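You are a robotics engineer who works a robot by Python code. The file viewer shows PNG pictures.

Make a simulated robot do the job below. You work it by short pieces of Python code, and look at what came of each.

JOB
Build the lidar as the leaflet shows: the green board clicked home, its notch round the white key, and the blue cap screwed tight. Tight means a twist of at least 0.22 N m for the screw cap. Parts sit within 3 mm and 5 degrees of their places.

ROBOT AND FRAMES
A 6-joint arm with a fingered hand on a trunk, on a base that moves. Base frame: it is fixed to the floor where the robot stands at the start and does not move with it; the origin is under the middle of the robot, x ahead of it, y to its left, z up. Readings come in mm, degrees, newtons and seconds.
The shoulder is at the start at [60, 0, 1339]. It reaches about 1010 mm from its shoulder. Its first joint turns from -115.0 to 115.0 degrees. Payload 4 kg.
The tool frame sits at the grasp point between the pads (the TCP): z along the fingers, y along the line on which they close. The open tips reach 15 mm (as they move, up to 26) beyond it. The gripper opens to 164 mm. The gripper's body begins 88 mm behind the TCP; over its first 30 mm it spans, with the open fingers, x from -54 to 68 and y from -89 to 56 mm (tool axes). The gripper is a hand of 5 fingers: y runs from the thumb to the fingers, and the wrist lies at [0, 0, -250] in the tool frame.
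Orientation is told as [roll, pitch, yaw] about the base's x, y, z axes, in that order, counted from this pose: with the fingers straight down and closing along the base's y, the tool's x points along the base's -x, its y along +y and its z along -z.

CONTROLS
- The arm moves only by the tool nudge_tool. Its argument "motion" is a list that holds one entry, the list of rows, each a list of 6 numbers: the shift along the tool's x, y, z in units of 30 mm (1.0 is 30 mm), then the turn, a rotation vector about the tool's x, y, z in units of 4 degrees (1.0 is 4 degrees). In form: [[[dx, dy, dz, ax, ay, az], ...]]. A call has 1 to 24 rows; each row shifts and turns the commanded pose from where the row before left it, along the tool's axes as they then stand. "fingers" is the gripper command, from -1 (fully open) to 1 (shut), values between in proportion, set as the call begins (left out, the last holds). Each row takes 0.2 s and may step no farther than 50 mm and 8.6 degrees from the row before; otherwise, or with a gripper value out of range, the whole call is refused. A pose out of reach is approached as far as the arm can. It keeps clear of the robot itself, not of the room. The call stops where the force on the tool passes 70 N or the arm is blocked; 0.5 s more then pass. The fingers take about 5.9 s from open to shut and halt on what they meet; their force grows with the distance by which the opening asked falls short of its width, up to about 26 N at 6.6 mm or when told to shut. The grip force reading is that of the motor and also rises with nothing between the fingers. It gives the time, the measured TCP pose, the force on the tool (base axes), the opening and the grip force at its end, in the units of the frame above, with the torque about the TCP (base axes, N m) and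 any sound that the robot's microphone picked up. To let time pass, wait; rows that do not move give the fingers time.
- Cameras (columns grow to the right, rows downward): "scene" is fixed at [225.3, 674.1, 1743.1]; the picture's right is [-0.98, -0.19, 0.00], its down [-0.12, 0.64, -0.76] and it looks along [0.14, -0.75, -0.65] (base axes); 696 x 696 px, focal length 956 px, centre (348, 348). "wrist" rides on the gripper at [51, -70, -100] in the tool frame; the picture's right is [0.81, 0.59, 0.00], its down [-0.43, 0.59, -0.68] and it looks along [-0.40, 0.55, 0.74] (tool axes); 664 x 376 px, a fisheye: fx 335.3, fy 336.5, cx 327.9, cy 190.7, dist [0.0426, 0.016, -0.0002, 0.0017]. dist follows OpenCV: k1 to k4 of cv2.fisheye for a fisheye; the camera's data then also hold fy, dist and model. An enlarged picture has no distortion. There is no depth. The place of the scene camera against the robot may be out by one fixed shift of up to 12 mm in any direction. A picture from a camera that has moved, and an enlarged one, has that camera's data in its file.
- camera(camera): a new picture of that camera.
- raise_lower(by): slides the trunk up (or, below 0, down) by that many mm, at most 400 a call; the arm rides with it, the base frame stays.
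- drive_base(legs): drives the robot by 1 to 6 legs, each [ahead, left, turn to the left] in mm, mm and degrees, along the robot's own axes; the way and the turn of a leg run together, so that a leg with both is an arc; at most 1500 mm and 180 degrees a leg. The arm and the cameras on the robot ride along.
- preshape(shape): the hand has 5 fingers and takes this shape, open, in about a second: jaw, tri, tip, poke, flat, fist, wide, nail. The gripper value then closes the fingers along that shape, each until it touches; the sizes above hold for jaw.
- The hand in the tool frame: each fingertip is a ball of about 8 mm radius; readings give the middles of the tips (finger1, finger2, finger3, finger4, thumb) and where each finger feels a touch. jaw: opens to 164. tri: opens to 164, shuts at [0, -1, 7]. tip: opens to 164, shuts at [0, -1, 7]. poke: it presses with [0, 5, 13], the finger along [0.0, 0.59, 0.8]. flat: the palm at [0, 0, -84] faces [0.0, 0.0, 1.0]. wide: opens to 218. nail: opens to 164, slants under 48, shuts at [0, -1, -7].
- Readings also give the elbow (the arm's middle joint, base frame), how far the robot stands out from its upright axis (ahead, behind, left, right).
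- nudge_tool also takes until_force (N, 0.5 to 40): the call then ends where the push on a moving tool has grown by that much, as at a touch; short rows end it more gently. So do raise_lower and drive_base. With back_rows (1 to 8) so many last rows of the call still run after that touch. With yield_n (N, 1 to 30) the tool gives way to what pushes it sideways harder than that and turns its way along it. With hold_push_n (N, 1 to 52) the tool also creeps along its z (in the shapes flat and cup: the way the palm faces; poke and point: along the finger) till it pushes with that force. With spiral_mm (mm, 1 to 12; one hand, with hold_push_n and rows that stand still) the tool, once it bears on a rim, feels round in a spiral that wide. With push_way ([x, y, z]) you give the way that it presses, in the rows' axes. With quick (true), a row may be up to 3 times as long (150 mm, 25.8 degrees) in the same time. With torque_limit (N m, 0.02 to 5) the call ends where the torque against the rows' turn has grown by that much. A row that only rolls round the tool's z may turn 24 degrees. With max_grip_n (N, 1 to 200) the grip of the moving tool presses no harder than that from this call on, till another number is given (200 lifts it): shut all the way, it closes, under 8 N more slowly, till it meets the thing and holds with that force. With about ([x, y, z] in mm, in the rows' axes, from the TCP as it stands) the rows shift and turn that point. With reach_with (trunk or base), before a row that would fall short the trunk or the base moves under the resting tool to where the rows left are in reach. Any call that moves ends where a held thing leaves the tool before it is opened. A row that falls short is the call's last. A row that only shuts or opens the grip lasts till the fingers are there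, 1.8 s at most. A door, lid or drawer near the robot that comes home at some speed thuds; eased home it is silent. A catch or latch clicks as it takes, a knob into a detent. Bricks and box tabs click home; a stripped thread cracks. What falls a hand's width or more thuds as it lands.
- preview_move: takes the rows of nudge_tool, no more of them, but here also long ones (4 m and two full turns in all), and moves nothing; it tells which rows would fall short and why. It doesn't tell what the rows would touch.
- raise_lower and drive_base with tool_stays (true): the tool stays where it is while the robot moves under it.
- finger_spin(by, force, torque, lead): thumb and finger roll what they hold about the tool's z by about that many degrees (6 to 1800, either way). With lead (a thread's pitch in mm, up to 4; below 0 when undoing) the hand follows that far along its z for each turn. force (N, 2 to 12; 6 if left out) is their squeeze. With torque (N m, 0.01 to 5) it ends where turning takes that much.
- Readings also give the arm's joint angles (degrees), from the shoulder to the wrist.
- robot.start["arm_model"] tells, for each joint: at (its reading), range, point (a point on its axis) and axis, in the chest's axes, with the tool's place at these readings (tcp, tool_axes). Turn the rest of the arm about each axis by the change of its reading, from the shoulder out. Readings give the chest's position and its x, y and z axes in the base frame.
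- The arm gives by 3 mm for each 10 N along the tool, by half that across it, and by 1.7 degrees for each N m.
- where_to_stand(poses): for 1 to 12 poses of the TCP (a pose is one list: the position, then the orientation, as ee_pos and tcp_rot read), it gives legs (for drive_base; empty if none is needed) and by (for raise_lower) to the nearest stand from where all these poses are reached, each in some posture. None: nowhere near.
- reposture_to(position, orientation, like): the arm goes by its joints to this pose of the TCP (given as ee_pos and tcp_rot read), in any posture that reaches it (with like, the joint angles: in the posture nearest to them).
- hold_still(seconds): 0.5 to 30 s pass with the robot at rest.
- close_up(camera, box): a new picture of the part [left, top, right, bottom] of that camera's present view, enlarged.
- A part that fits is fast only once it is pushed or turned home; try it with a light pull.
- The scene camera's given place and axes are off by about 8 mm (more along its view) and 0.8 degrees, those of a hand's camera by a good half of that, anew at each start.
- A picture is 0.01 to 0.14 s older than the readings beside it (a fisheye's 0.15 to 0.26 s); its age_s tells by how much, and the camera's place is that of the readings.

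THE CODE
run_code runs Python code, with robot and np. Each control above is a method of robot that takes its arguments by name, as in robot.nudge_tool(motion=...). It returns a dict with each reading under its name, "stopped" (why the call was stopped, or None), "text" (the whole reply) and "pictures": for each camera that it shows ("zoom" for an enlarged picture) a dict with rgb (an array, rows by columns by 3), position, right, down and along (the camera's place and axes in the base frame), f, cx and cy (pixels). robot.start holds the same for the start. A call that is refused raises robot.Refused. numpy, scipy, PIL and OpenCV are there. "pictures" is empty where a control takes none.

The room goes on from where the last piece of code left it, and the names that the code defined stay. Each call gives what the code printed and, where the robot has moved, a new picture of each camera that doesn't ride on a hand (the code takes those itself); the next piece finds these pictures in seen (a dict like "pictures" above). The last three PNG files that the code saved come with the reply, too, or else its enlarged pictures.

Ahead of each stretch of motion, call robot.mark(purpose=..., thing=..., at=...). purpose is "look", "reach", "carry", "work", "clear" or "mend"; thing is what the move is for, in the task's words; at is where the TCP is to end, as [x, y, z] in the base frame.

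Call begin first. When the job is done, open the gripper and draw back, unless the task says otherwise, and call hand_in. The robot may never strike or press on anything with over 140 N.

Request:
begin()

```text
The code runs in /workdir/runs/start0.
time_s: 0.0
ee_pos: [145.3, -440.0, 1191.4]
tcp_rot: [0.0, 0.0, 0.1]
wrist_force: [0.6, -0.5, -0.2]
moment: [0.04, -0.01, 0.02]
width: 164.1
grasp_force: 0.0
shape: jaw
fingertips: [[84.9, -27.7, 7.8], [52.8, 73.1, 6.8], [-53.0, 72.4, 7.5], [-85.7, -28.3, 7.6], [0.2, -89.4, 7.1]]
joint angles: [79.0, 12.6, 0.0, 117.7, 0.0, 49.7, -169.0]
elbow: [76.8, -109.4, 1671.8]
trunk travel left (down, up): [-867.0, 123.0]
robot x, y, heading: [-0.7, -0.8, -0.0]
stands out: [308.0, 308.0, 308.0, 540.0]
chest position: [0.1, -0.9, 1338.0]
chest axes: [[1.0, 0.0, 0.0001], [0.0, 1.0, 0.0006], [-0.0001, -0.0006, 1.0]]
at 0 s; pictures: scene
```

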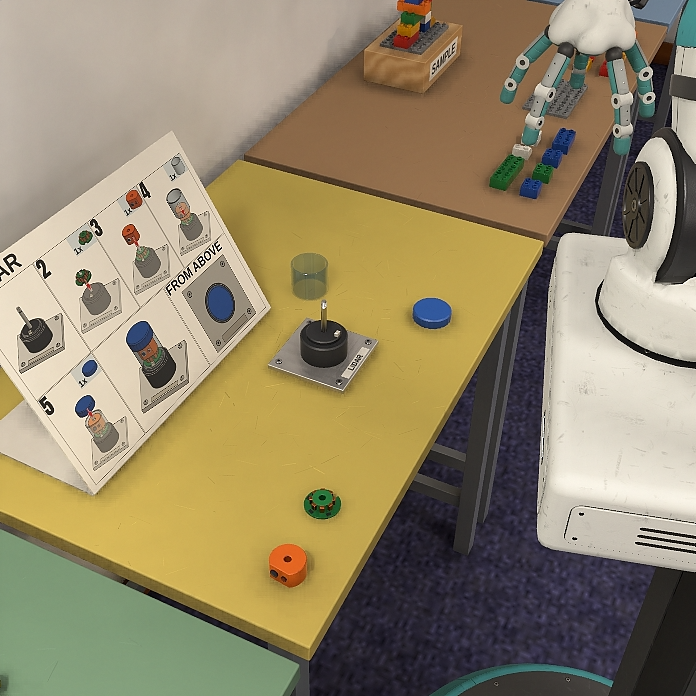

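```python
from PIL import Image
import json
print({k:(v if k not in('pictures','text') else None) for k,v in robot.start.items()})
def cu(cam,box,name):
    r=robot.close_up(camera=cam,box=box)
    p=r['pictures']['zoom']
    Image.fromarray(p['rgb']).save(name)
    return p
z1=cu('scene',[0,120,280,400],'a.png')
z2=cu('scene',[0,260,240,500],'b.png')
z3=cu('scene',[260,240,400,400],'c.png')
print({k:v for k,v in z3.items() if k!='rgb'}, z3['rgb'].shape)
print({k:v for k,v in robot.start['pictures']['scene'].items() if k!='rgb'})
```

```text
{'stopped': None, 'text': None, 'time_s': 0.0, 'ee_pos': [145.3, -440.0, 1191.4], 'tcp_rot': [0.0, 0.0, 0.1], 'wrist_force': [0.6, -0.5, -0.2], 'moment': [0.04, -0.01, 0.02], 'width': 164.1, 'grasp_force': 0.0, 'shape': 'jaw', 'fingertips': [[84.9, -27.7, 7.8], [52.8, 73.1, 6.8], [-53.0, 72.4, 7.5], [-85.7, -28.3, 7.6], [0.2, -89.4, 7.1]], 'joint angles': [79.0, 12.6, 0.0, 117.7, 0.0, 49.7, -169.0], 'elbow': [76.8, -109.4, 1671.8], 'trunk travel left (down, up)': [-867.0, 123.0], 'robot x, y, heading': [-0.7, -0.8, -0.0], 'stands out': [308.0, 308.0, 308.0, 540.0], 'chest position': [0.1, -0.9, 1338.0], 'chest axes': [[1.0, 0.0, 0.0001], [0.0, 1.0, 0.0006], [-0.0001, -0.0006, 1.0]], 'pictures': None, 'arm_model': {'at': [79.02, 12.57, 0.0, 117.75, -0.03, 49.67, -168.98], 'range': [[-112.0, 112.0], [-18.0, 155.0], [0.0, 0.0], [2.0, 147.0], [-164.0, 164.0], [-81.0, 81.0], [-172.0, 172.0]], 'point': [[60.1, 0.8, -99.7], [60.1, 0.8, 0.3], [64.5, -21.7, 103.6], [82.0, -111.7, 336.2], [105.5, -233.3, 282.3], [145.5, -439.1, 104.5], [145.4, -439.2, 34.5]], 'axis': [[-0.0001, -0.0006, -1.0], [0.9817, 0.1905, -0.0002], [0.0, 0.0, 0.0], [0.9817, 0.1905, -0.0002], [0.1452, -0.7488, -0.6466], [0.9816, 0.1908, -0.0006], [-0.0005, -0.0008, -1.0]],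 'slides': [False, False, False, False, False, False, False], 'tcp': [145.3, -439.3, -145.5], 'tool_axes': [[-1.0, 0.0003, 0.0005], [0.0003, 1.0, -0.0008], [-0.0005, -0.0008, -1.0]]}}
{'position': array([ 225.3,  674.1, 1743.1]), 'right': array([-0.982, -0.189,  0.   ]), 'down': array([-0.1228,  0.6379, -0.7602]), 'along': array([ 0.1437, -0.7465, -0.6497]), 'f': 4159.1, 'cx': 426.3, 'cy': 469.8, 'age_s': 0.035} (696, 696, 3)
{'position': array([ 225.3,  674.1, 1743.1]), 'right': array([-0.982, -0.189,  0.   ]), 'down': array([-0.1228,  0.6379, -0.7602]), 'along': array([ 0.1437, -0.7465, -0.6497]), 'f': 956.1, 'cx': 348.0, 'cy': 348.0, 'age_s': 0.035}
at 0 s; pictures: a.png, b.png, c.png
```

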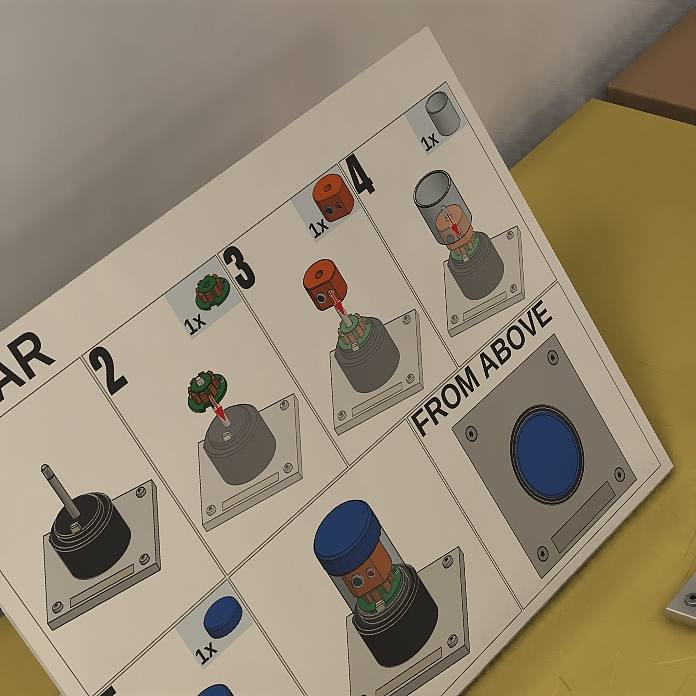

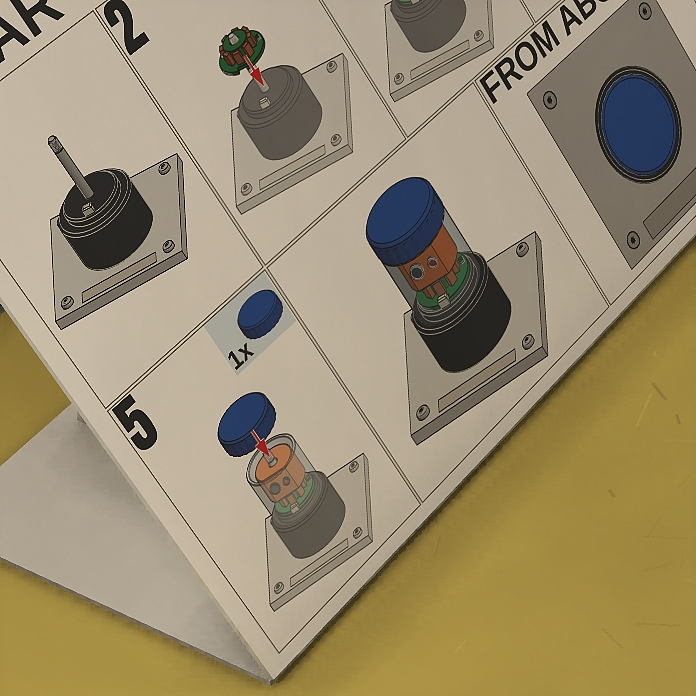

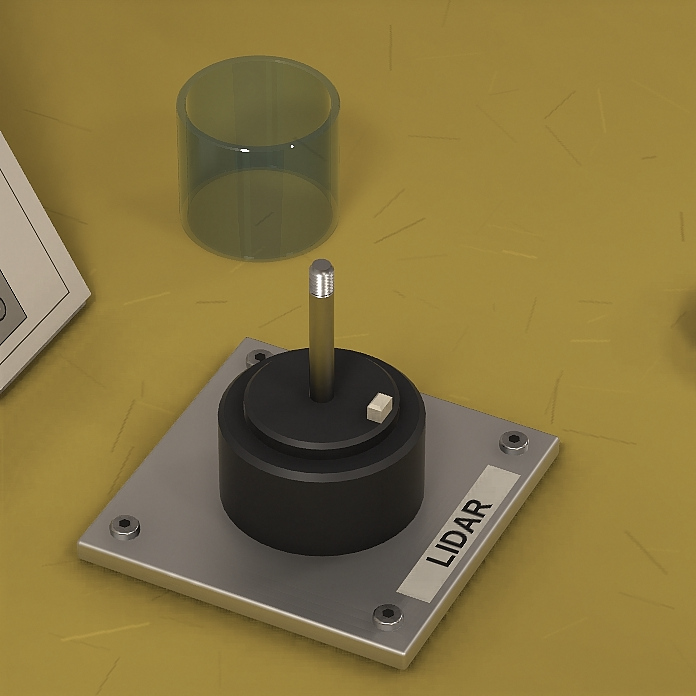

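```python
zb=cu('scene',[292,474,352,534],'a.png')
zo=cu('scene',[258,535,318,595],'b.png')
zc=cu('scene',[402,283,462,343],'c.png')
```

```text
at 0 s; pictures: a.png, b.png, c.png
```

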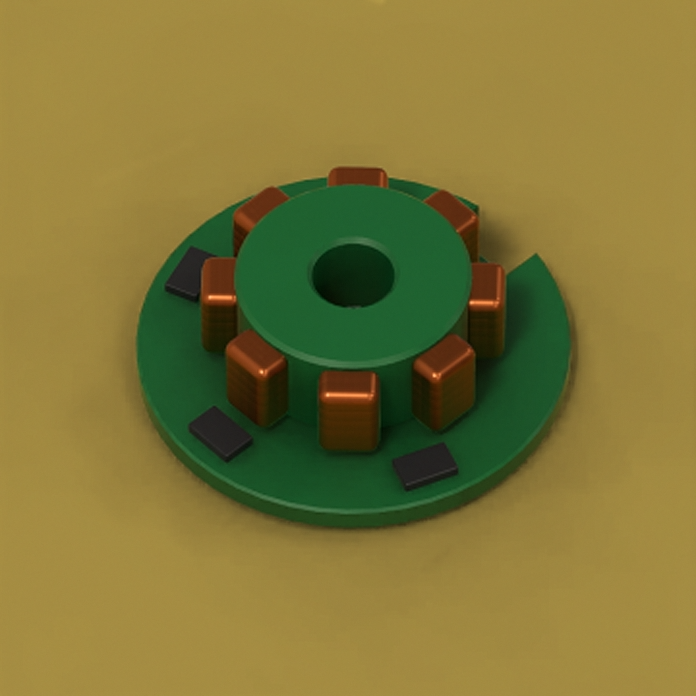

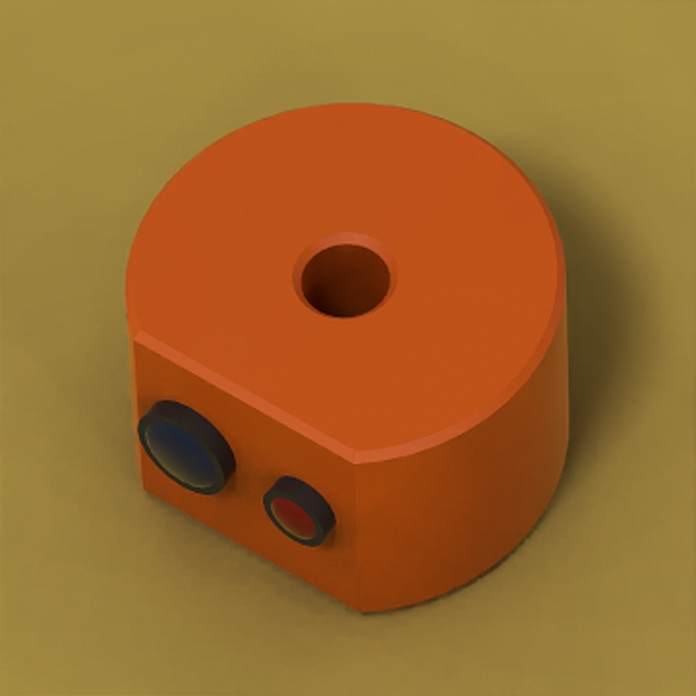

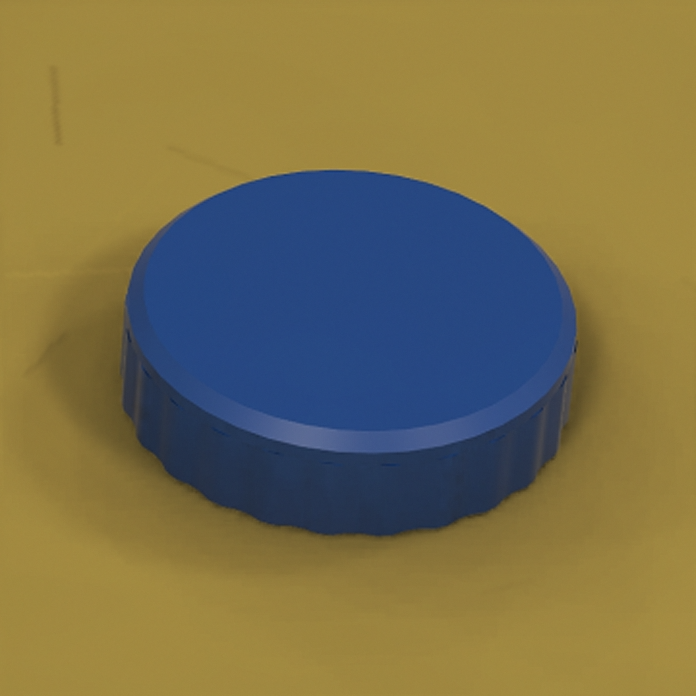

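```python
_=cu('scene',[60,255,140,335],'a.png')
_=cu('scene',[105,215,185,295],'b.png')
_=cu('scene',[110,310,200,400],'c.png')
```

```text
at 0 s; pictures: a.png, b.png, c.png
```

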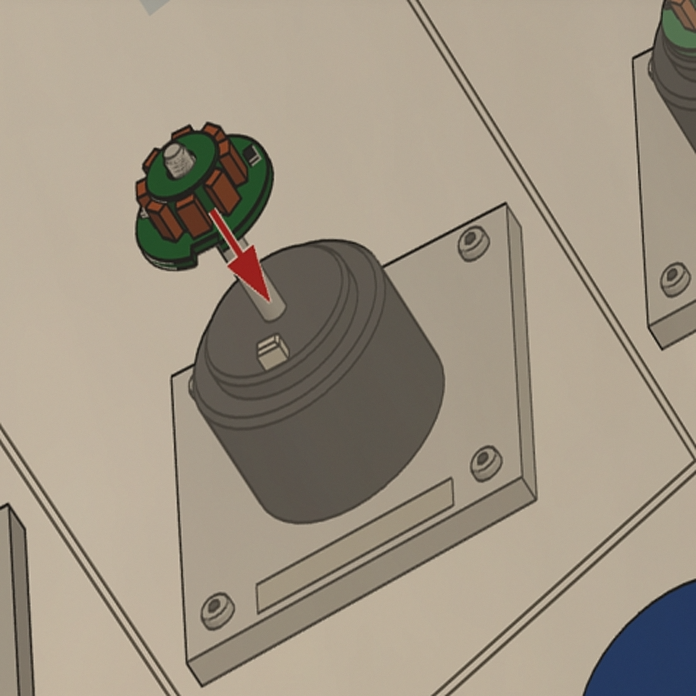

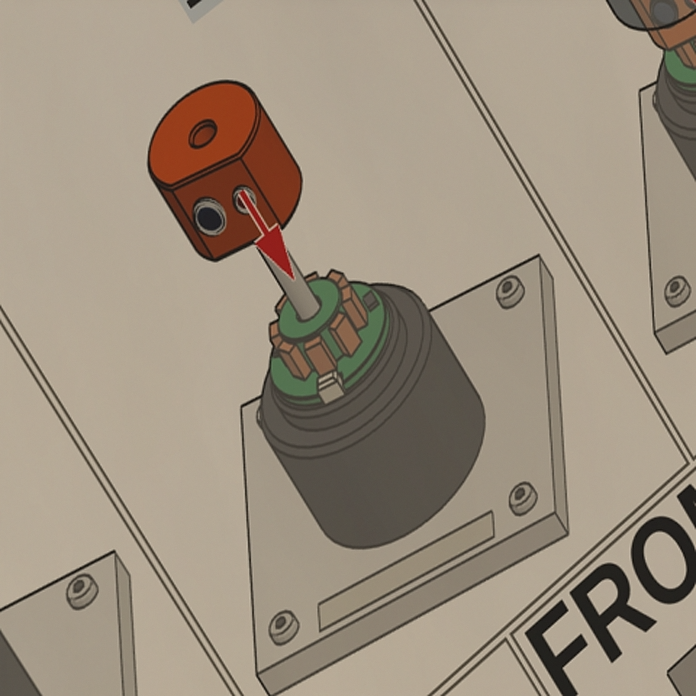

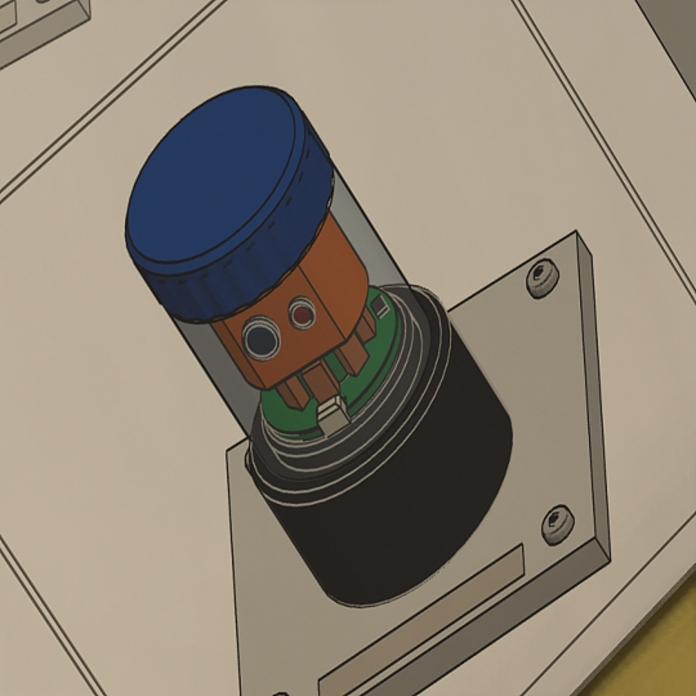

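```python
r=robot.camera(camera='wrist'); w0=r['pictures']['wrist']
print({k:v for k,v in w0.items() if k!='rgb'})
Image.fromarray(w0['rgb']).resize((1328,752),Image.LANCZOS).save('a.png')
zbase=cu('scene',[264,285,384,405],'b.png')
zh=cu('scene',[486,0,666,180],'c.png')
print(r['text'])
```

```text
{'position': array([  94.6, -510.4, 1292.9]), 'right': array([-0.8088,  0.588 ,  0.0022]), 'down': array([0.4342, 0.5946, 0.6766]), 'along': array([ 0.3965,  0.5483, -0.7363]), 'f': 335.3, 'cx': 327.9, 'cy': 190.7, 'fy': 336.5, 'dist': array([ 0.0426,  0.016 , -0.0002,  0.0017]), 'model': 'fisheye', 'age_s': 0.237}
taken
at 0 s; pictures: a.png, b.png, c.png
```

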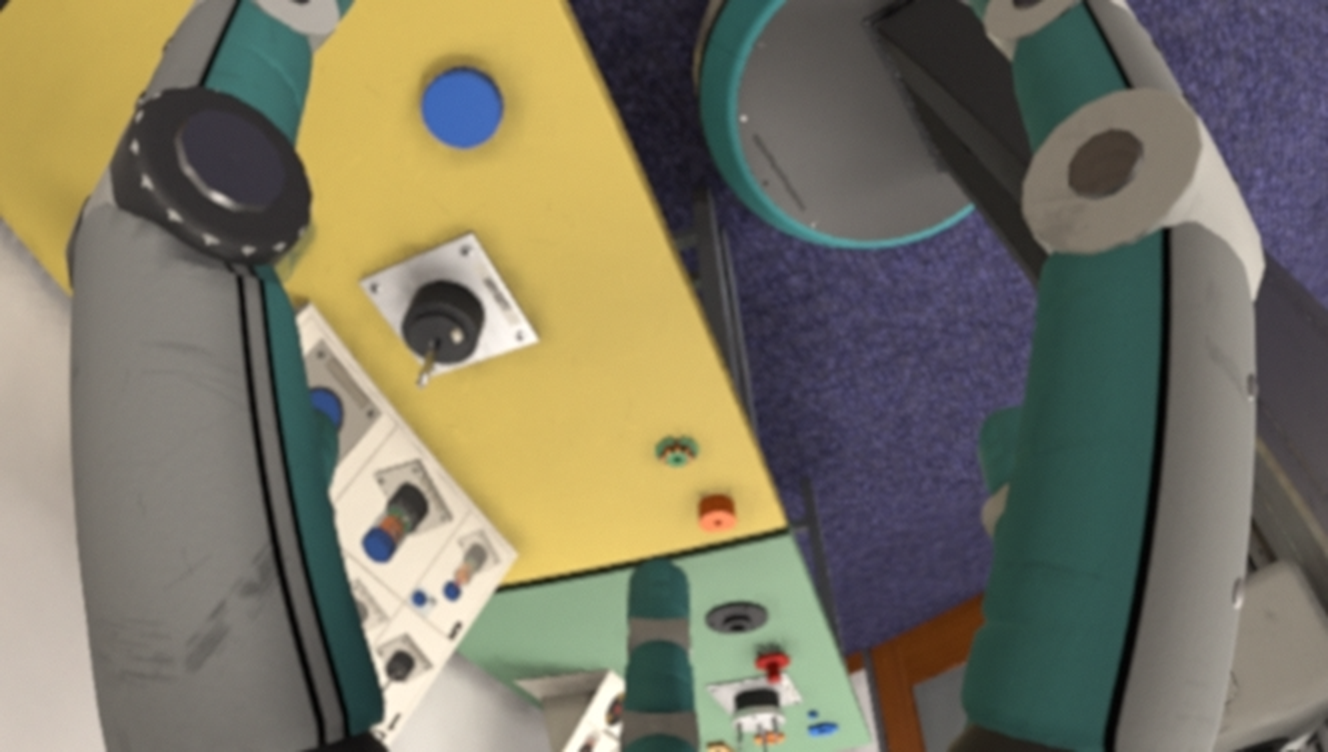

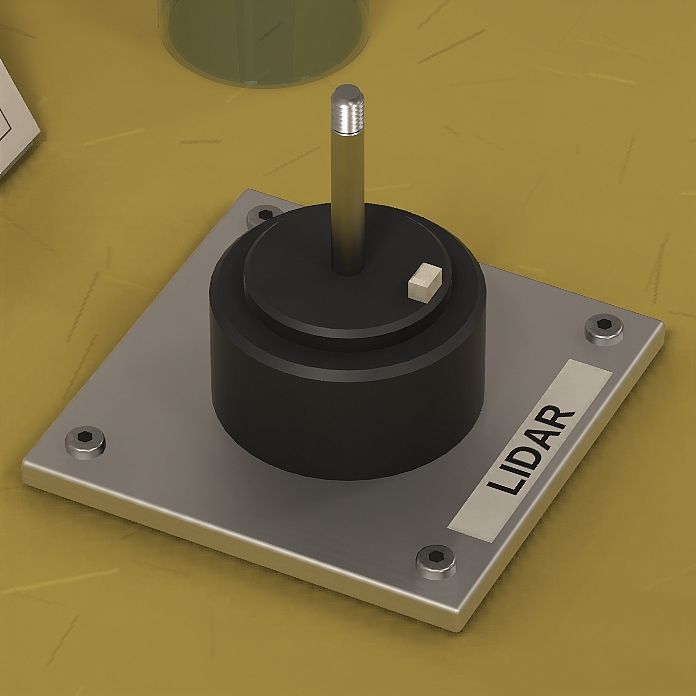

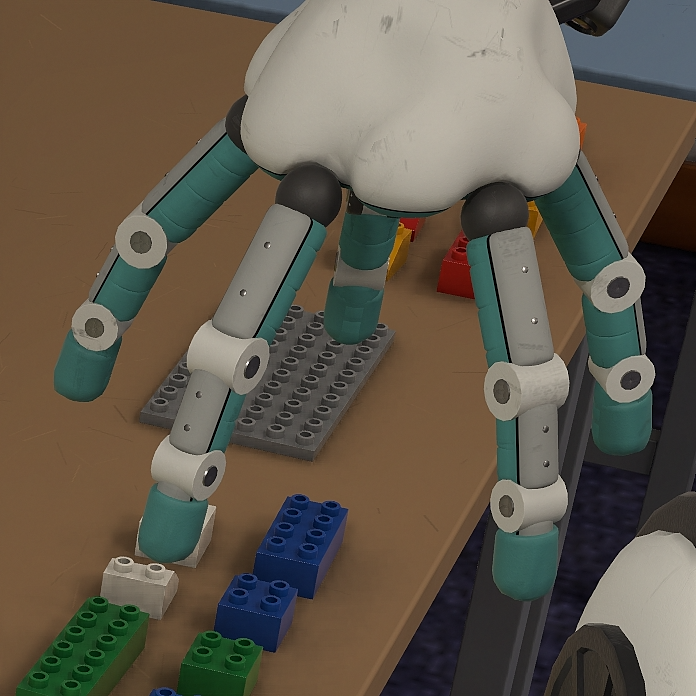

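```python
import cv2
from scipy.spatial.transform import Rotation as Rot
from scipy.optimize import least_squares
def ray(p,u,v):
    if p.get('model')=='fisheye':
        K=np.array([[p['f'],0,p['cx']],[0,p['fy'],p['cy']],[0,0,1.]])
        x,y=cv2.fisheye.undistortPoints(np.array([[[u,v]]],float),K,np.array(p['dist'],float))[0,0]
    else:
        x=(u-p['cx'])/p['f']; y=(v-p['cy'])/p.get('fy',p['f'])
    d=np.array(p['along'])+x*np.array(p['right'])+y*np.array(p['down'])
    return np.array(p['position'],float),d/np.linalg.norm(d)
def proj(p,X):
    X=np.atleast_2d(X)-p['position']
    c=np.stack([X@p['right'],X@p['down'],X@p['along']],1)
    x=c[:,0]/c[:,2];y=c[:,1]/c[:,2]
    if p.get('model')=='fisheye':
        r=np.hypot(x,y);t=np.arctan(r);k=p['dist']
        s=t*(1+k[0]*t**2+k[1]*t**4+k[2]*t**6+k[3]*t**8)/np.maximum(r,1e-9)
        x=x*s;y=y*s
    return np.stack([p['cx']+p['f']*x,p['cy']+p.get('fy',p['f'])*y],1)
def onz(p,u,v,z):
    o,d=ray(p,u,v); return o+d*(z-o[2])/d[2]
def tri(*rays):
    A=np.zeros((3,3));b=np.zeros(3)
    for o,d in rays:
        M=np.eye(3)-np.outer(d,d);A+=M;b+=M@o
    X=np.linalg.solve(A,b)
    return X,[np.linalg.norm(np.cross(X-o,d)) for o,d in rays]
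np.set_printoptions(precision=2,suppress=True,linewidth=150)
wb=cu('wrist',[170,100,280,210],'a.png')
wg=cu('wrist',[310,200,400,290],'b.png')
wc=cu('wrist',[190,15,270,95],'c.png')
print({k:v for k,v in wb.items() if k!='rgb'},wb['rgb'].shape)
```

```text
{'position': array([  94.6, -510.4, 1292.9]), 'right': array([-0.81,  0.59,  0.  ]), 'down': array([0.43, 0.59, 0.68]), 'along': array([ 0.4 ,  0.55, -0.74]), 'f': 1790.7, 'cx': 921.4, 'cy': 540.7, 'age_s': 0.237} (664, 664, 3)
at 0 s; pictures: a.png, b.png, c.png
```

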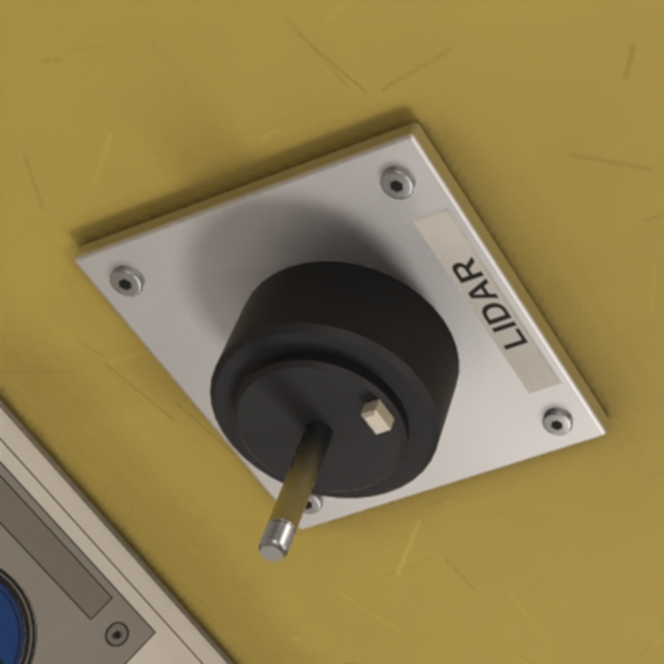

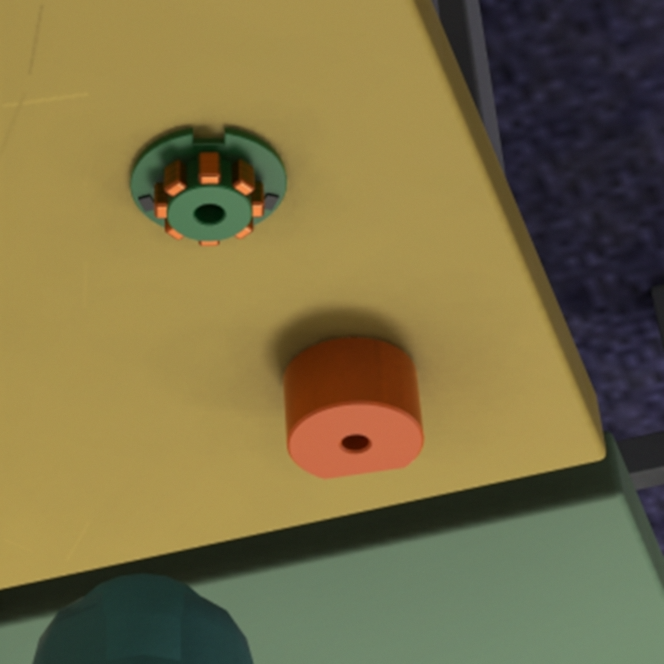

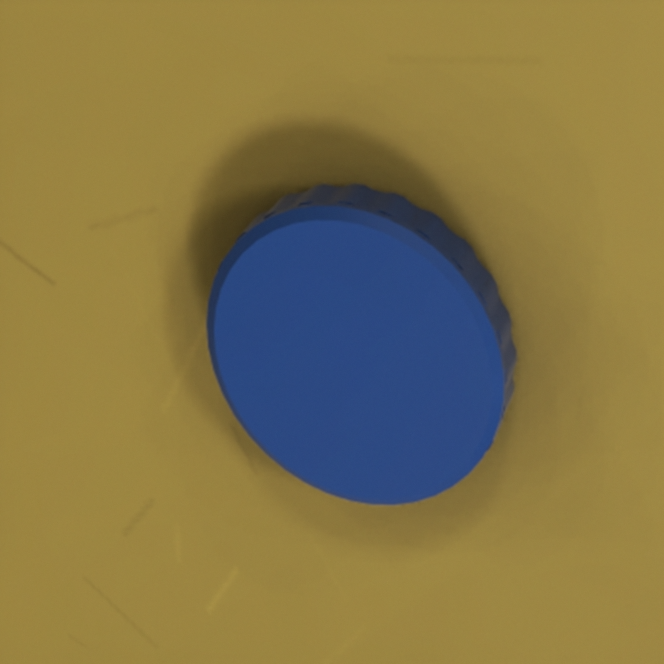

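```python
pts={'A':((zbase,604,324),(wb,397,185)),'B':((zbase,435,556),(wb,556,424)),'C':((zbase,85,437),(wb,310,505)),'D':((zbase,265,214),(wb,125,284)),
'post':((zbase,347,92),(wb,272,551)),'key':((zbase,425,275),(wb,376,418)),'board':((zb,353,272),(wg,209,212)),'head':((zo,345,276),(wg,356,443)),'cap':((zc,350,298),(wc,359,364))}
T0={}
for k,(a,b) in pts.items():
    X,e=tri(ray(*a),ray(*b));T0[k]=X;print(k,X,np.array(e))
for a,b in ['AB','BC','CD','DA']:
    d=T0[a]-T0[b];print(a,b,np.linalg.norm(d),np.degrees(np.arctan2(d[1],d[0])))
# fingertips in scene
R0=np.diag([-1.,1,-1])
def Rof(rpy): return Rot.from_euler('xyz',rpy,degrees=True).as_matrix()@R0
s=robot.start
tips=np.array(s['ee_pos'])+np.array(s['fingertips'])@Rof(s['tcp_rot']).T
print(tips);print(proj(zh,tips), zh['f'])
```

```text
A [ 390.03 -377.4   839.93] [9.66 9.66]
B [ 414.96 -284.69  840.03] [9.52 9.52]
C [ 507.6  -308.4   840.56] [10.06 10.06]
D [ 483.7  -402.42  839.92] [9.88 9.88]
post [ 448.77 -343.19  930.28] [8.99 8.99]
key [ 428.36 -338.27  881.2 ] [9.48 9.48]
board [393.08 -72.89 842.83] [9.05 9.05]
head [410.58  33.   855.07] [8.81 8.81]
cap [ 306.4  -465.18  844.93] [10.03 10.03]
A B 96.00753972231675 -105.04937431275086
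B C 95.63149293825295 165.64209034927782
C D 97.0106582448861 75.73646768512737
D A 96.95366465903915 -14.953559776845504
[[  60.45 -467.85 1183.6 ]
 [  92.37 -366.99 1184.6 ]
 [ 198.17 -367.51 1183.9 ]
 [ 231.05 -468.15 1183.8 ]
 [ 145.26 -529.4  1184.3 ]]
[[637.6  468.47]
 [545.89 609.39]
 [193.14 578.2 ]
 [105.12 421.52]
 [371.64 360.44]] 3697.0
at 0 s; pictures: none, as the robot has not moved
```

```python
lib='''
import numpy as np, cv2
from scipy.spatial.transform import Rotation as Rot
'''
def axes(p): 
    M=np.stack([p['right'],p['down'],p['along']],1); U,_,Vt=np.linalg.svd(M); return U@Vt
def is_scene(p): return abs(p['position'][2]-1743.1)<0.5 and abs(p['position'][1]-674.1)<.5
CAL={'s':np.zeros(6),'w':np.zeros(6)}
def cor(p,cal=None):
    cal=cal or CAL
    c=cal['s'] if is_scene(p) else cal['w']
    M=axes(p); q=dict(p)
    q['position']=np.array(p['position'])+M@c[:3]
    M2=M@Rot.from_rotvec(np.radians(c[3:])).as_matrix()
    q['right'],q['down'],q['along']=M2.T
    return q
OBS=[] # name,pic,u,v,sigma px
for k,(a,b) in pts.items():
    OBS.append((k,*a,3 if k in('cap','key') else 1.5));OBS.append((k,*b,4 if k=='cap' else 1.5))
KNOWN=[(tips[i],zh,u,v,5) for i,(u,v) in enumerate([(622,428),(526,570),(167,535),(80,376),(352,319)])]
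def bundle(verbose=True):
    names=sorted({o[0] for o in OBS})
    X0=[]
    for n in names:
        X0.append(tri(*[ray(cor(o[1]),o[2],o[3]) for o in OBS if o[0]==n])[0])
    views=sorted({tuple(o[1]['position']) for o in OBS if not is_scene(o[1])})
    nP=len(names)*3
    def f(x):
        cal={'s':x[:6],'w':x[6:12]};P=dict(zip(names,x[12:12+nP].reshape(-1,3)));V=dict(zip(views,x[12+nP:].reshape(-1,6)))
        res=[x[:3]/np.array([8,8,11]),x[3:6]/0.6,x[6:9]/3.,x[9:12]/0.35]
        for v in V.values(): res+= [v[:3]/0.35,v[3:]/0.06]
        cache={}
        def cc(p):
            if id(p) not in cache:
                cache[id(p)]=cor(p,cal if is_scene(p) else {'w':cal['w']+V.get(tuple(p['position']),0)})
            return cache[id(p)]
        for n,p,u,v,sg in OBS: res.append((proj(cc(p),P[n])[0]-[u,v])/sg)
        for X,p,u,v,sg in KNOWN: res.append((proj(cc(p),X)[0]-[u,v])/sg)
        zs=np.array([P[k][2] for k in 'ABCD']);res.append((zs-zs.mean())/0.05)
        c=np.mean([P[k] for k in 'ABCD'],0);res.append((P['post'][:2]-c[:2])/0.2)
        for n,z,sg in ZK: res.append([(P[n][2]-z)/sg])
        return np.concatenate(res)
    x0=np.concatenate([CAL['s'],CAL['w'],np.ravel(X0),np.zeros(6*len(views))])
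    so=least_squares(f,x0)
    x=so.x;CAL['s']=x[:6];CAL['w']=x[6:12]
    sd=np.sqrt(np.diag(np.linalg.inv(so.jac.T@so.jac)))
    P=dict(zip(names,x[12:12+nP].reshape(-1,3)))
    if verbose:
        print('cost',so.cost,'n',len(so.fun),'max',np.abs(so.fun).max());print('scene',x[:6],sd[:6]);print('wrist',x[6:12],sd[6:12])
        for i,n in enumerate(names): print(n,P[n],sd[12+3*i:15+3*i])
    return P
ZK=[]
P=bundle()
zt=cu('scene',[279,246,339,306],'a.png')
```

```text
cost 6.3435682251393875 n 70 max 1.6178842215950242
scene [ 1.12  4.29  7.13 -0.48  0.49 -0.53] [4.97 4.64 7.96 0.22 0.21 0.21]
wrist [-1.58 -0.81  4.85  0.22 -0.05  0.01] [2.21 2.75 2.04 0.24 0.23 0.22]
A [ 384.04 -375.36  830.18] [2.13 3.39 3.91]
B [ 408.93 -282.87  830.19] [2.34 3.37 3.91]
C [ 501.07 -307.    830.19] [2.89 3.56 3.91]
D [ 476.94 -400.46  830.19] [2.7  3.63 3.91]
board [387.36 -71.29 833.15] [2.59 3.71 4.04]
cap [ 301.3  -463.35  834.42] [1.74 3.52 3.89]
head [404.91  34.25 845.41] [2.93 4.08 4.21]
key [ 422.34 -336.44  871.55] [2.38 3.39 3.61]
post [ 442.72 -341.43  920.87] [2.45 3.43 3.24]
at 0 s; pictures: a.png
```

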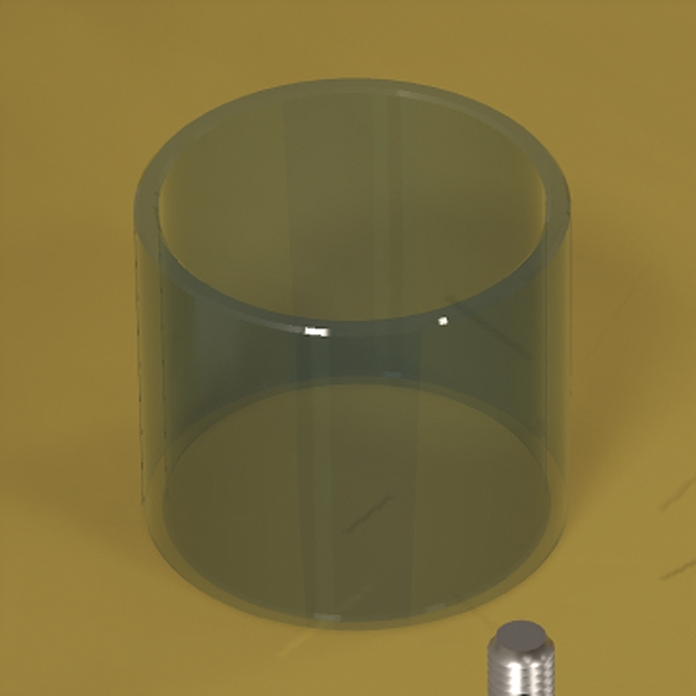

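```python
def circ_zr(p,c,uv,z0):
    q=cor(p)
    so=least_squares(lambda x:[np.linalg.norm(onz(q,u,v,x[0])[:2]-c[:2])-x[1] for u,v in uv],[z0,20])
    return so.x,so.fun
def circ_xy(p,z,uv):
    q=cor(p);Q=np.array([onz(q,u,v,z)[:2] for u,v in uv])
    so=least_squares(lambda x:np.linalg.norm(Q-x[:2],axis=1)-x[2],[*Q.mean(0),20])
    return so.x,so.fun
def ang(d): return np.degrees(np.arctan2(d[1],d[0]))
def dims():
    b=P['board'];print('board',b)
    print(' hub top',circ_zr(zb,b,[(237,275),(471,275),(353,184),(353,367)],b[2]))
    print(' hole',circ_zr(zb,b,[(312,275),(395,275),(353,243),(353,307)],b[2]))
    d=circ_zr(zb,b,[(137,342),(571,342),(353,514),(539,254),(200,462)],b[2]);print(' disc top',d)
    print(' disc bot',circ_zr(zb,b,[(137,355),(571,355),(353,528)],b[2]))
    print(' coil top',circ_zr(zb,b,[(202,277),(505,283),(349,396),(358,167)],b[2]))
    n1=onz(cor(zb),539,254,d[0][0]);n2=onz(cor(zb),479,206,d[0][0]);print(' notch',np.linalg.norm(n1-n2),ang((n1+n2)/2-b),ang(n1-n2))
    n1=onz(cor(wg),193,129,d[0][0]);n2=onz(cor(wg),225,128,d[0][0]);print(' notch w',np.linalg.norm(n1-n2),ang((n1+n2)/2-b),np.linalg.norm((onz(cor(wg),209,142,d[0][0])-b)[:2]))
    print(' coil dir',ang(onz(cor(zb),487,283,b[2]-1)-onz(cor(zb),219,277,b[2]-1)),ang(onz(cor(zb),358,170,b[2]-1)-onz(cor(zb),349,392,b[2]-1)))
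    h=P['head'];print('head',h)
    print(' top',circ_zr(zo,h,[(126,285),(566,285),(348,103),(357,464),(135,342)],h[2]))
    print(' bot',circ_zr(zo,h,[(569,440),(362,613),(143,489)],h[2]))
    print(' hole',circ_zr(zo,h,[(301,281),(390,281),(345,244),(345,318)],h[2]))
    a=onz(cor(zo),140,330,h[2]);c=onz(cor(zo),357,451,h[2]);print(' flat',ang(a-c)+90,np.linalg.norm((a+c)/2-h),np.linalg.norm(a-c))
    c=P['cap'];print('cap',c)
    print(' top',circ_zr(zc,c,[(144,295),(559,305),(340,170),(360,431)],c[2]))
    print(' rim',circ_zr(zc,c,[(126,305),(577,322),(360,453)],c[2]))
    print(' bot',circ_zr(zc,c,[(121,395),(572,410),(360,536)],c[2]))
    c=P['post'];print('post',c)
    print(' step top',circ_zr(zbase,c,[(248,268),(447,268),(347,330)],870))
    print(' step rim',circ_zr(zbase,c,[(243,272),(452,272),(347,338)],870))
    print(' step bot',circ_zr(zbase,c,[(243,287),(452,287),(347,353)],870))
    print(' body rim',circ_zr(zbase,c,[(209,295),(487,295),(347,382)],870))
    print(' body bot',circ_zr(zbase,c,[(212,392),(483,392),(347,480)],830))
    print(' post bot',circ_zr(zbase,c,[(331,265),(364,265),(347,276)],870))
    print(' thread bot',circ_zr(zbase,c,[(331,126),(364,126),(347,136)],900))
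    print(' key',P['key'],ang(P['key']-c),np.linalg.norm((P['key']-c)[:2]),ang(P['A']+P['B']-P['C']-P['D']),ang(P['B']+P['C']-P['A']-P['D']))
    print([onz(cor(zbase),u,v,P['key'][2])-c for u,v in [(423,263),(442,268),(427,288),(408,283)]])
dims()
t=circ_xy(zt,817,[(141,505),(571,500),(356,630),(356,372)]);print('tube',t)
print(circ_zr(zt,t[0],[(134,205),(571,205),(352,78),(352,336)],870),circ_zr(zt,t[0],[(159,205),(546,205),(352,92),(352,321)],870))
sc=robot.start['pictures']['scene']
print('leaflet',onz(cor(sc),271,309,817),onz(cor(sc),95,494,817))
print('table',[onz(cor(sc),u,v,817) for u,v in [(544,241),(307,650),(240,160)]])
```

```text
board [387.36 -71.29 833.15]
 hub top (array([832.71,  12.35]), array([-0.16,  0.03,  0.07,  0.06]))
 hole (array([832.69,   4.35]), array([-0.04,  0.05, -0.01, -0.01]))
 disc top (array([821.94,  22.93]), array([-0.05,  0.05,  0.17,  0.05, -0.22]))
 disc bot (array([819.47,  22.97]), array([-0.04,  0.04, -0.  ]))
 coil top (array([831.81,  15.74]), array([ 0.16,  0.23, -0.2 , -0.19]))
 notch 9.225471739527524 -125.66026932744921 145.39517137585793
 notch w 9.188523677654686 -125.73112829615594 17.60042882499465
 coil dir -170.1760403582913 -79.77557130439843
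head [404.91  34.25 845.41]
 top (array([844.58,  21.42]), array([-0.08,  0.11,  0.02,  0.02, -0.07]))
 bot (array([820.43,  21.49]), array([ 0.01,  0.  , -0.01]))
 hole (array([844.62,   4.36]), array([-0.05,  0.  ,  0.03,  0.02]))
 flat 68.26746760536672 16.06346945548564 25.746459047247527
cap [ 301.3  -463.35  834.42]
 top (array([834.46,  27.1 ]), array([-0.09, -0.1 ,  0.1 ,  0.1 ]))
 rim (array([832.6 ,  29.36]), array([-0.12,  0.1 ,  0.02]))
 bot (array([819.02,  29.63]), array([-0.4 ,  0.33,  0.07]))
post [ 442.72 -341.43  920.87]
 step top (array([867.1 ,  24.24]), array([-0.13,  0.13, -0.  ]))
 step rim (array([865.62,  25.47]), array([-0.13,  0.13, -0.  ]))
 step bot (array([860.9 ,  25.53]), array([-0.11,  0.11, -0.  ]))
 body rim (array([859.02,  33.99]), array([-0.23,  0.24, -0.  ]))
 body bot (array([826.98,  33.64]), array([ 0.01, -0.01,  0.  ]))
 post bot (array([867.04,   4.02]), array([-0.12,  0.12, -0.  ]))
 thread bot (array([874.  ,  44.52]), array([ 1.39,  1.39, -2.78]))
 key [ 422.34 -336.44  871.55] 166.22072711316667 20.983488689309006 165.1033683174712 75.23401830749819
[array([-18.99,   0.64, -49.32]), array([-23.87,   1.55, -49.32]), array([-21.78,   9.65, -49.32]), array([-16.92,   8.75, -49.32])]
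tube (array([ 498.26, -495.33,   28.95]), array([ 0.22,  0.22, -0.22, -0.21]))
(array([866.12,  29.04]), array([-0.23,  0.17,  0.03,  0.02])) (array([866.14,  25.74]), array([-0.25,  0.14,  0.06,  0.05]))
leaflet [ 545.36 -434.14  817.  ] [667.71 -33.88 817.  ]
table [array([ 140.35, -706.13,  817.  ]), array([362.43, 125.6 , 817.  ]), array([ 714.07, -858.31,  817.  ])]
at 0 s; pictures: none, as the robot has not moved
```

```python
from scipy.interpolate import PchipInterpolator
LAST={'r':robot.start}
def pose():
    r=LAST['r'];return np.array(r['ee_pos'],float),Rof(r['tcp_rot'])
def fv(w): return float(np.clip(1-2*w/164.,-1,1))
def show(r):
    for k,v in r.items():
        if k not in('pictures','text','chest axes','chest position','stands out','robot x, y, heading','elbow','trunk travel left (down, up)') and v is not None: print(' ',k,':',v)
def nudge(rows,quiet=False,**kw):
    r=robot.nudge_tool(motion=[[list(map(float,x)) for x in rows]],**kw);LAST['r']=r
    if not quiet: show(r)
    return r
def rows_from(poses,p,R):
    rows=[]
    for q,S in poses:
        rows.append(np.concatenate([R.T@(q-p)/30,np.degrees(Rot.from_matrix(R.T@S).as_rotvec())/4]));p,R=q,S
    return rows
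def path(ctrl,rpy,n=None,step=36,rstep=6.5,rot_span=(0,1)):
    """Bezier through control points from the present pose; eased."""
    p,R=pose();C=np.array([p]+[np.array(c,float) for c in ctrl])
    def bez(t):
        Q=C.copy()
        while len(Q)>1: Q=Q[:-1]*(1-t)+Q[1:]*t
        return Q[0]
    D=np.array([bez(t) for t in np.linspace(0,1,400)]);L=np.r_[0,np.cumsum(np.linalg.norm(np.diff(D,axis=0),axis=1))]
    rv=Rot.from_matrix(Rof(rpy)@R.T).as_rotvec() if rpy is not None else np.zeros(3)
    a=np.degrees(np.linalg.norm(rv))/(rot_span[1]-rot_span[0])
    if n is None: n=int(min(24,max(2,np.ceil(1.25*max(L[-1]/step,a/rstep)))))
    t=np.arange(1,n+1)/n;s=0.5*t+0.5*(3*t**2-2*t**3)
    out=[]
    for si in s:
        q=np.array([np.interp(si*L[-1],L,D[:,i]) for i in range(3)])
        k=np.clip((si-rot_span[0])/(rot_span[1]-rot_span[0]),0,1)
        out.append((q,Rot.from_rotvec(rv*k).as_matrix()@R))
    return rows_from(out,p,R)
def tipsw(r=None):
    r=r or LAST['r'];return np.array(r['ee_pos'])+np.array(r['fingertips'])@Rof(r['tcp_rot']).T
def wpic(name=None):
    p=robot.camera(camera='wrist')['pictures']['wrist']
    if name: Image.fromarray(p['rgb']).resize((1328,752),Image.LANCZOS).save(name)
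    return p
def zoom_at(cam,X,half,name,ref=None):
    ref=ref or (sc if cam=='scene' else wpic())
    u,v=proj(cor(ref),np.array(X,float))[0];H,W=ref['rgb'].shape[:2]
    u=int(np.clip(u,half,W-half));v=int(np.clip(v,half,H-half))
    return cu(cam,[u-half,v-half,u+half,v+half],name)
rows=path([[352,-122,960]],[0,0,0]);print(len(rows))
print(robot.preview_move(motion=[[list(map(float,x)) for x in rows]])['text'])
print(robot.where_to_stand(poses=[[387,-71,835,0,0,0],[443,-341,960,0,0,-69],[405,34,845,0,0,-100],[443,-341,900,0,0,0],[498,-495,860,0,0,-69],[301,-463,835,0,0,10],[443,-341,940,0,0,30],[443,-341,940,0,0,180]])['text'])
```

```text
16
every row is in reach
fingertips at the last pose, as now bent (base frame): [[267.0, -150.0, 954.0], [300.0, -49.0, 954.0], [406.0, -50.0, 954.0], [437.0, -151.0, 954.0], [352.0, -212.0, 954.0]]
legs: [[75.0, -75.0, 0.0]]
by: 0.0
at 0 s; pictures: scene
```

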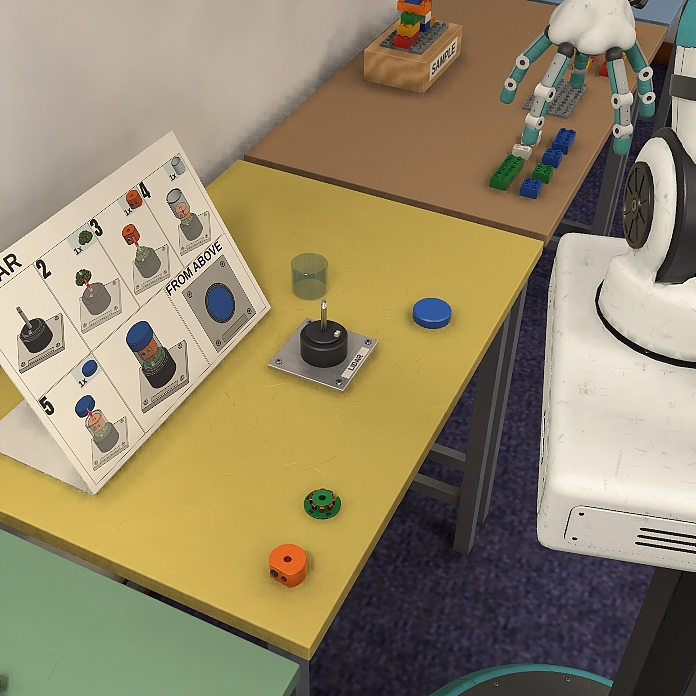

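```python
for ps in [[387,-71,835,0,0,0],[443,-341,960,0,0,-69],[443,-341,885,0,0,-69],[405,34,845,0,0,-100],[443,-341,900,0,0,0],[498,-495,860,0,0,-69],[498,-495,860,0,0,0],[498,-495,990,0,0,0],[301,-463,835,0,0,10],[443,-341,940,0,0,30],[443,-341,940,0,0,180]]:
    print(ps,robot.where_to_stand(poses=[ps])['text'].replace('\n',' '))
    rows=path([[352,-200,1000],ps[:3]],ps[3:],n=24)
    print('   ',robot.preview_move(motion=[[list(map(float,x)) for x in rows]])['text'].split('fingertips')[0])
```

```text
[387, -71, 835, 0, 0, 0] legs: [] by: 0.0
    every row is in reach

[443, -341, 960, 0, 0, -69] legs: [] by: 0.0
    every row is in reach

[443, -341, 885, 0, 0, -69] legs: [] by: 0.0
    every row is in reach

[405, 34, 845, 0, 0, -100] legs: [] by: 0.0
    every row is in reach

[443, -341, 900, 0, 0, 0] legs: [] by: 0.0
    every row is in reach

[498, -495, 860, 0, 0, -69] legs: [[75.0, -75.0, 0.0]] by: 0.0
    every row is in reach

[498, -495, 860, 0, 0, 0] legs: [[75.0, -75.0, 0.0]] by: 0.0
    every row is in reach

[498, -495, 990, 0, 0, 0] legs: [[75.0, -75.0, 0.0]] by: 0.0
    every row is in reach

[301, -463, 835, 0, 0, 10] legs: [] by: 0.0
    every row is in reach

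[443, -341, 940, 0, 0, 30] legs: [] by: 0.0
    every row is in reach

[443, -341, 940, 0, 0, 180] legs: [] by: 0.0
    would fall short: row 2, 3, 4, 5, 6, 7, 8, 9, 10, 11, 12, 13, 14, 15, 16, 17, 18, 19, 20, 21, 22, 23, 24 (row 2: joint 6 at its end (1 is at the shoulder); short by 5.0 mm and 3.0 degrees; another posture of the arm reaches the last pose; with reach_with the robot looks for a place from which the rows are in reach)
at 0 s; pictures: scene
```

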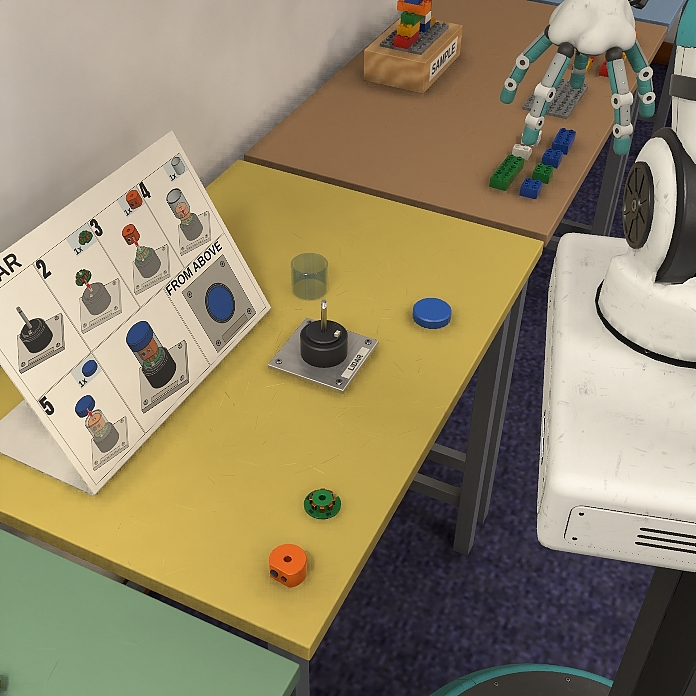

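```python
robot.mark(purpose='reach',thing='green board',at=[387,-71,843])
r=nudge(path([[360,-110,945]],[0,0,0]),fingers=fv(90))
r1=r
w1=wpic('a.png')
w1b=zoom_at('wrist',P['board'],55,'b.png',w1)
w1h=zoom_at('wrist',P['head'],55,'c.png',w1)
print(w1['position'],proj(cor(w1b),P['board']),proj(cor(w1h),P['head']))
```

```text
time_s : 4.5
  ee_pos : [361.1, -110.8, 945.6]
  tcp_rot : [0.0, 0.1, 0.1]
  wrist_force : [0.2, -0.2, 0.4]
  moment : [-0.02, 0.0, 0.0]
  width : 88.8
  grasp_force : 0.0
  shape : jaw
  fingertips : [[49.6, -15.8, 7.3], [31.4, 43.4, 7.0], [-31.1, 43.1, 6.9], [-49.8, -15.8, 7.4], [0.0, -53.3, 7.3]]
  joint angles : [20.4, 37.3, 0.0, 137.6, 0.2, 5.1, -110.6]
  joints allow a turn about the tool's z of : [290.0, -70.0]
[ 311.  -181.3 1045.7] [[333.82 346.85]] [[321.51 325.9 ]]
at 4 s; pictures: scene, a.png, b.png, c.png
```

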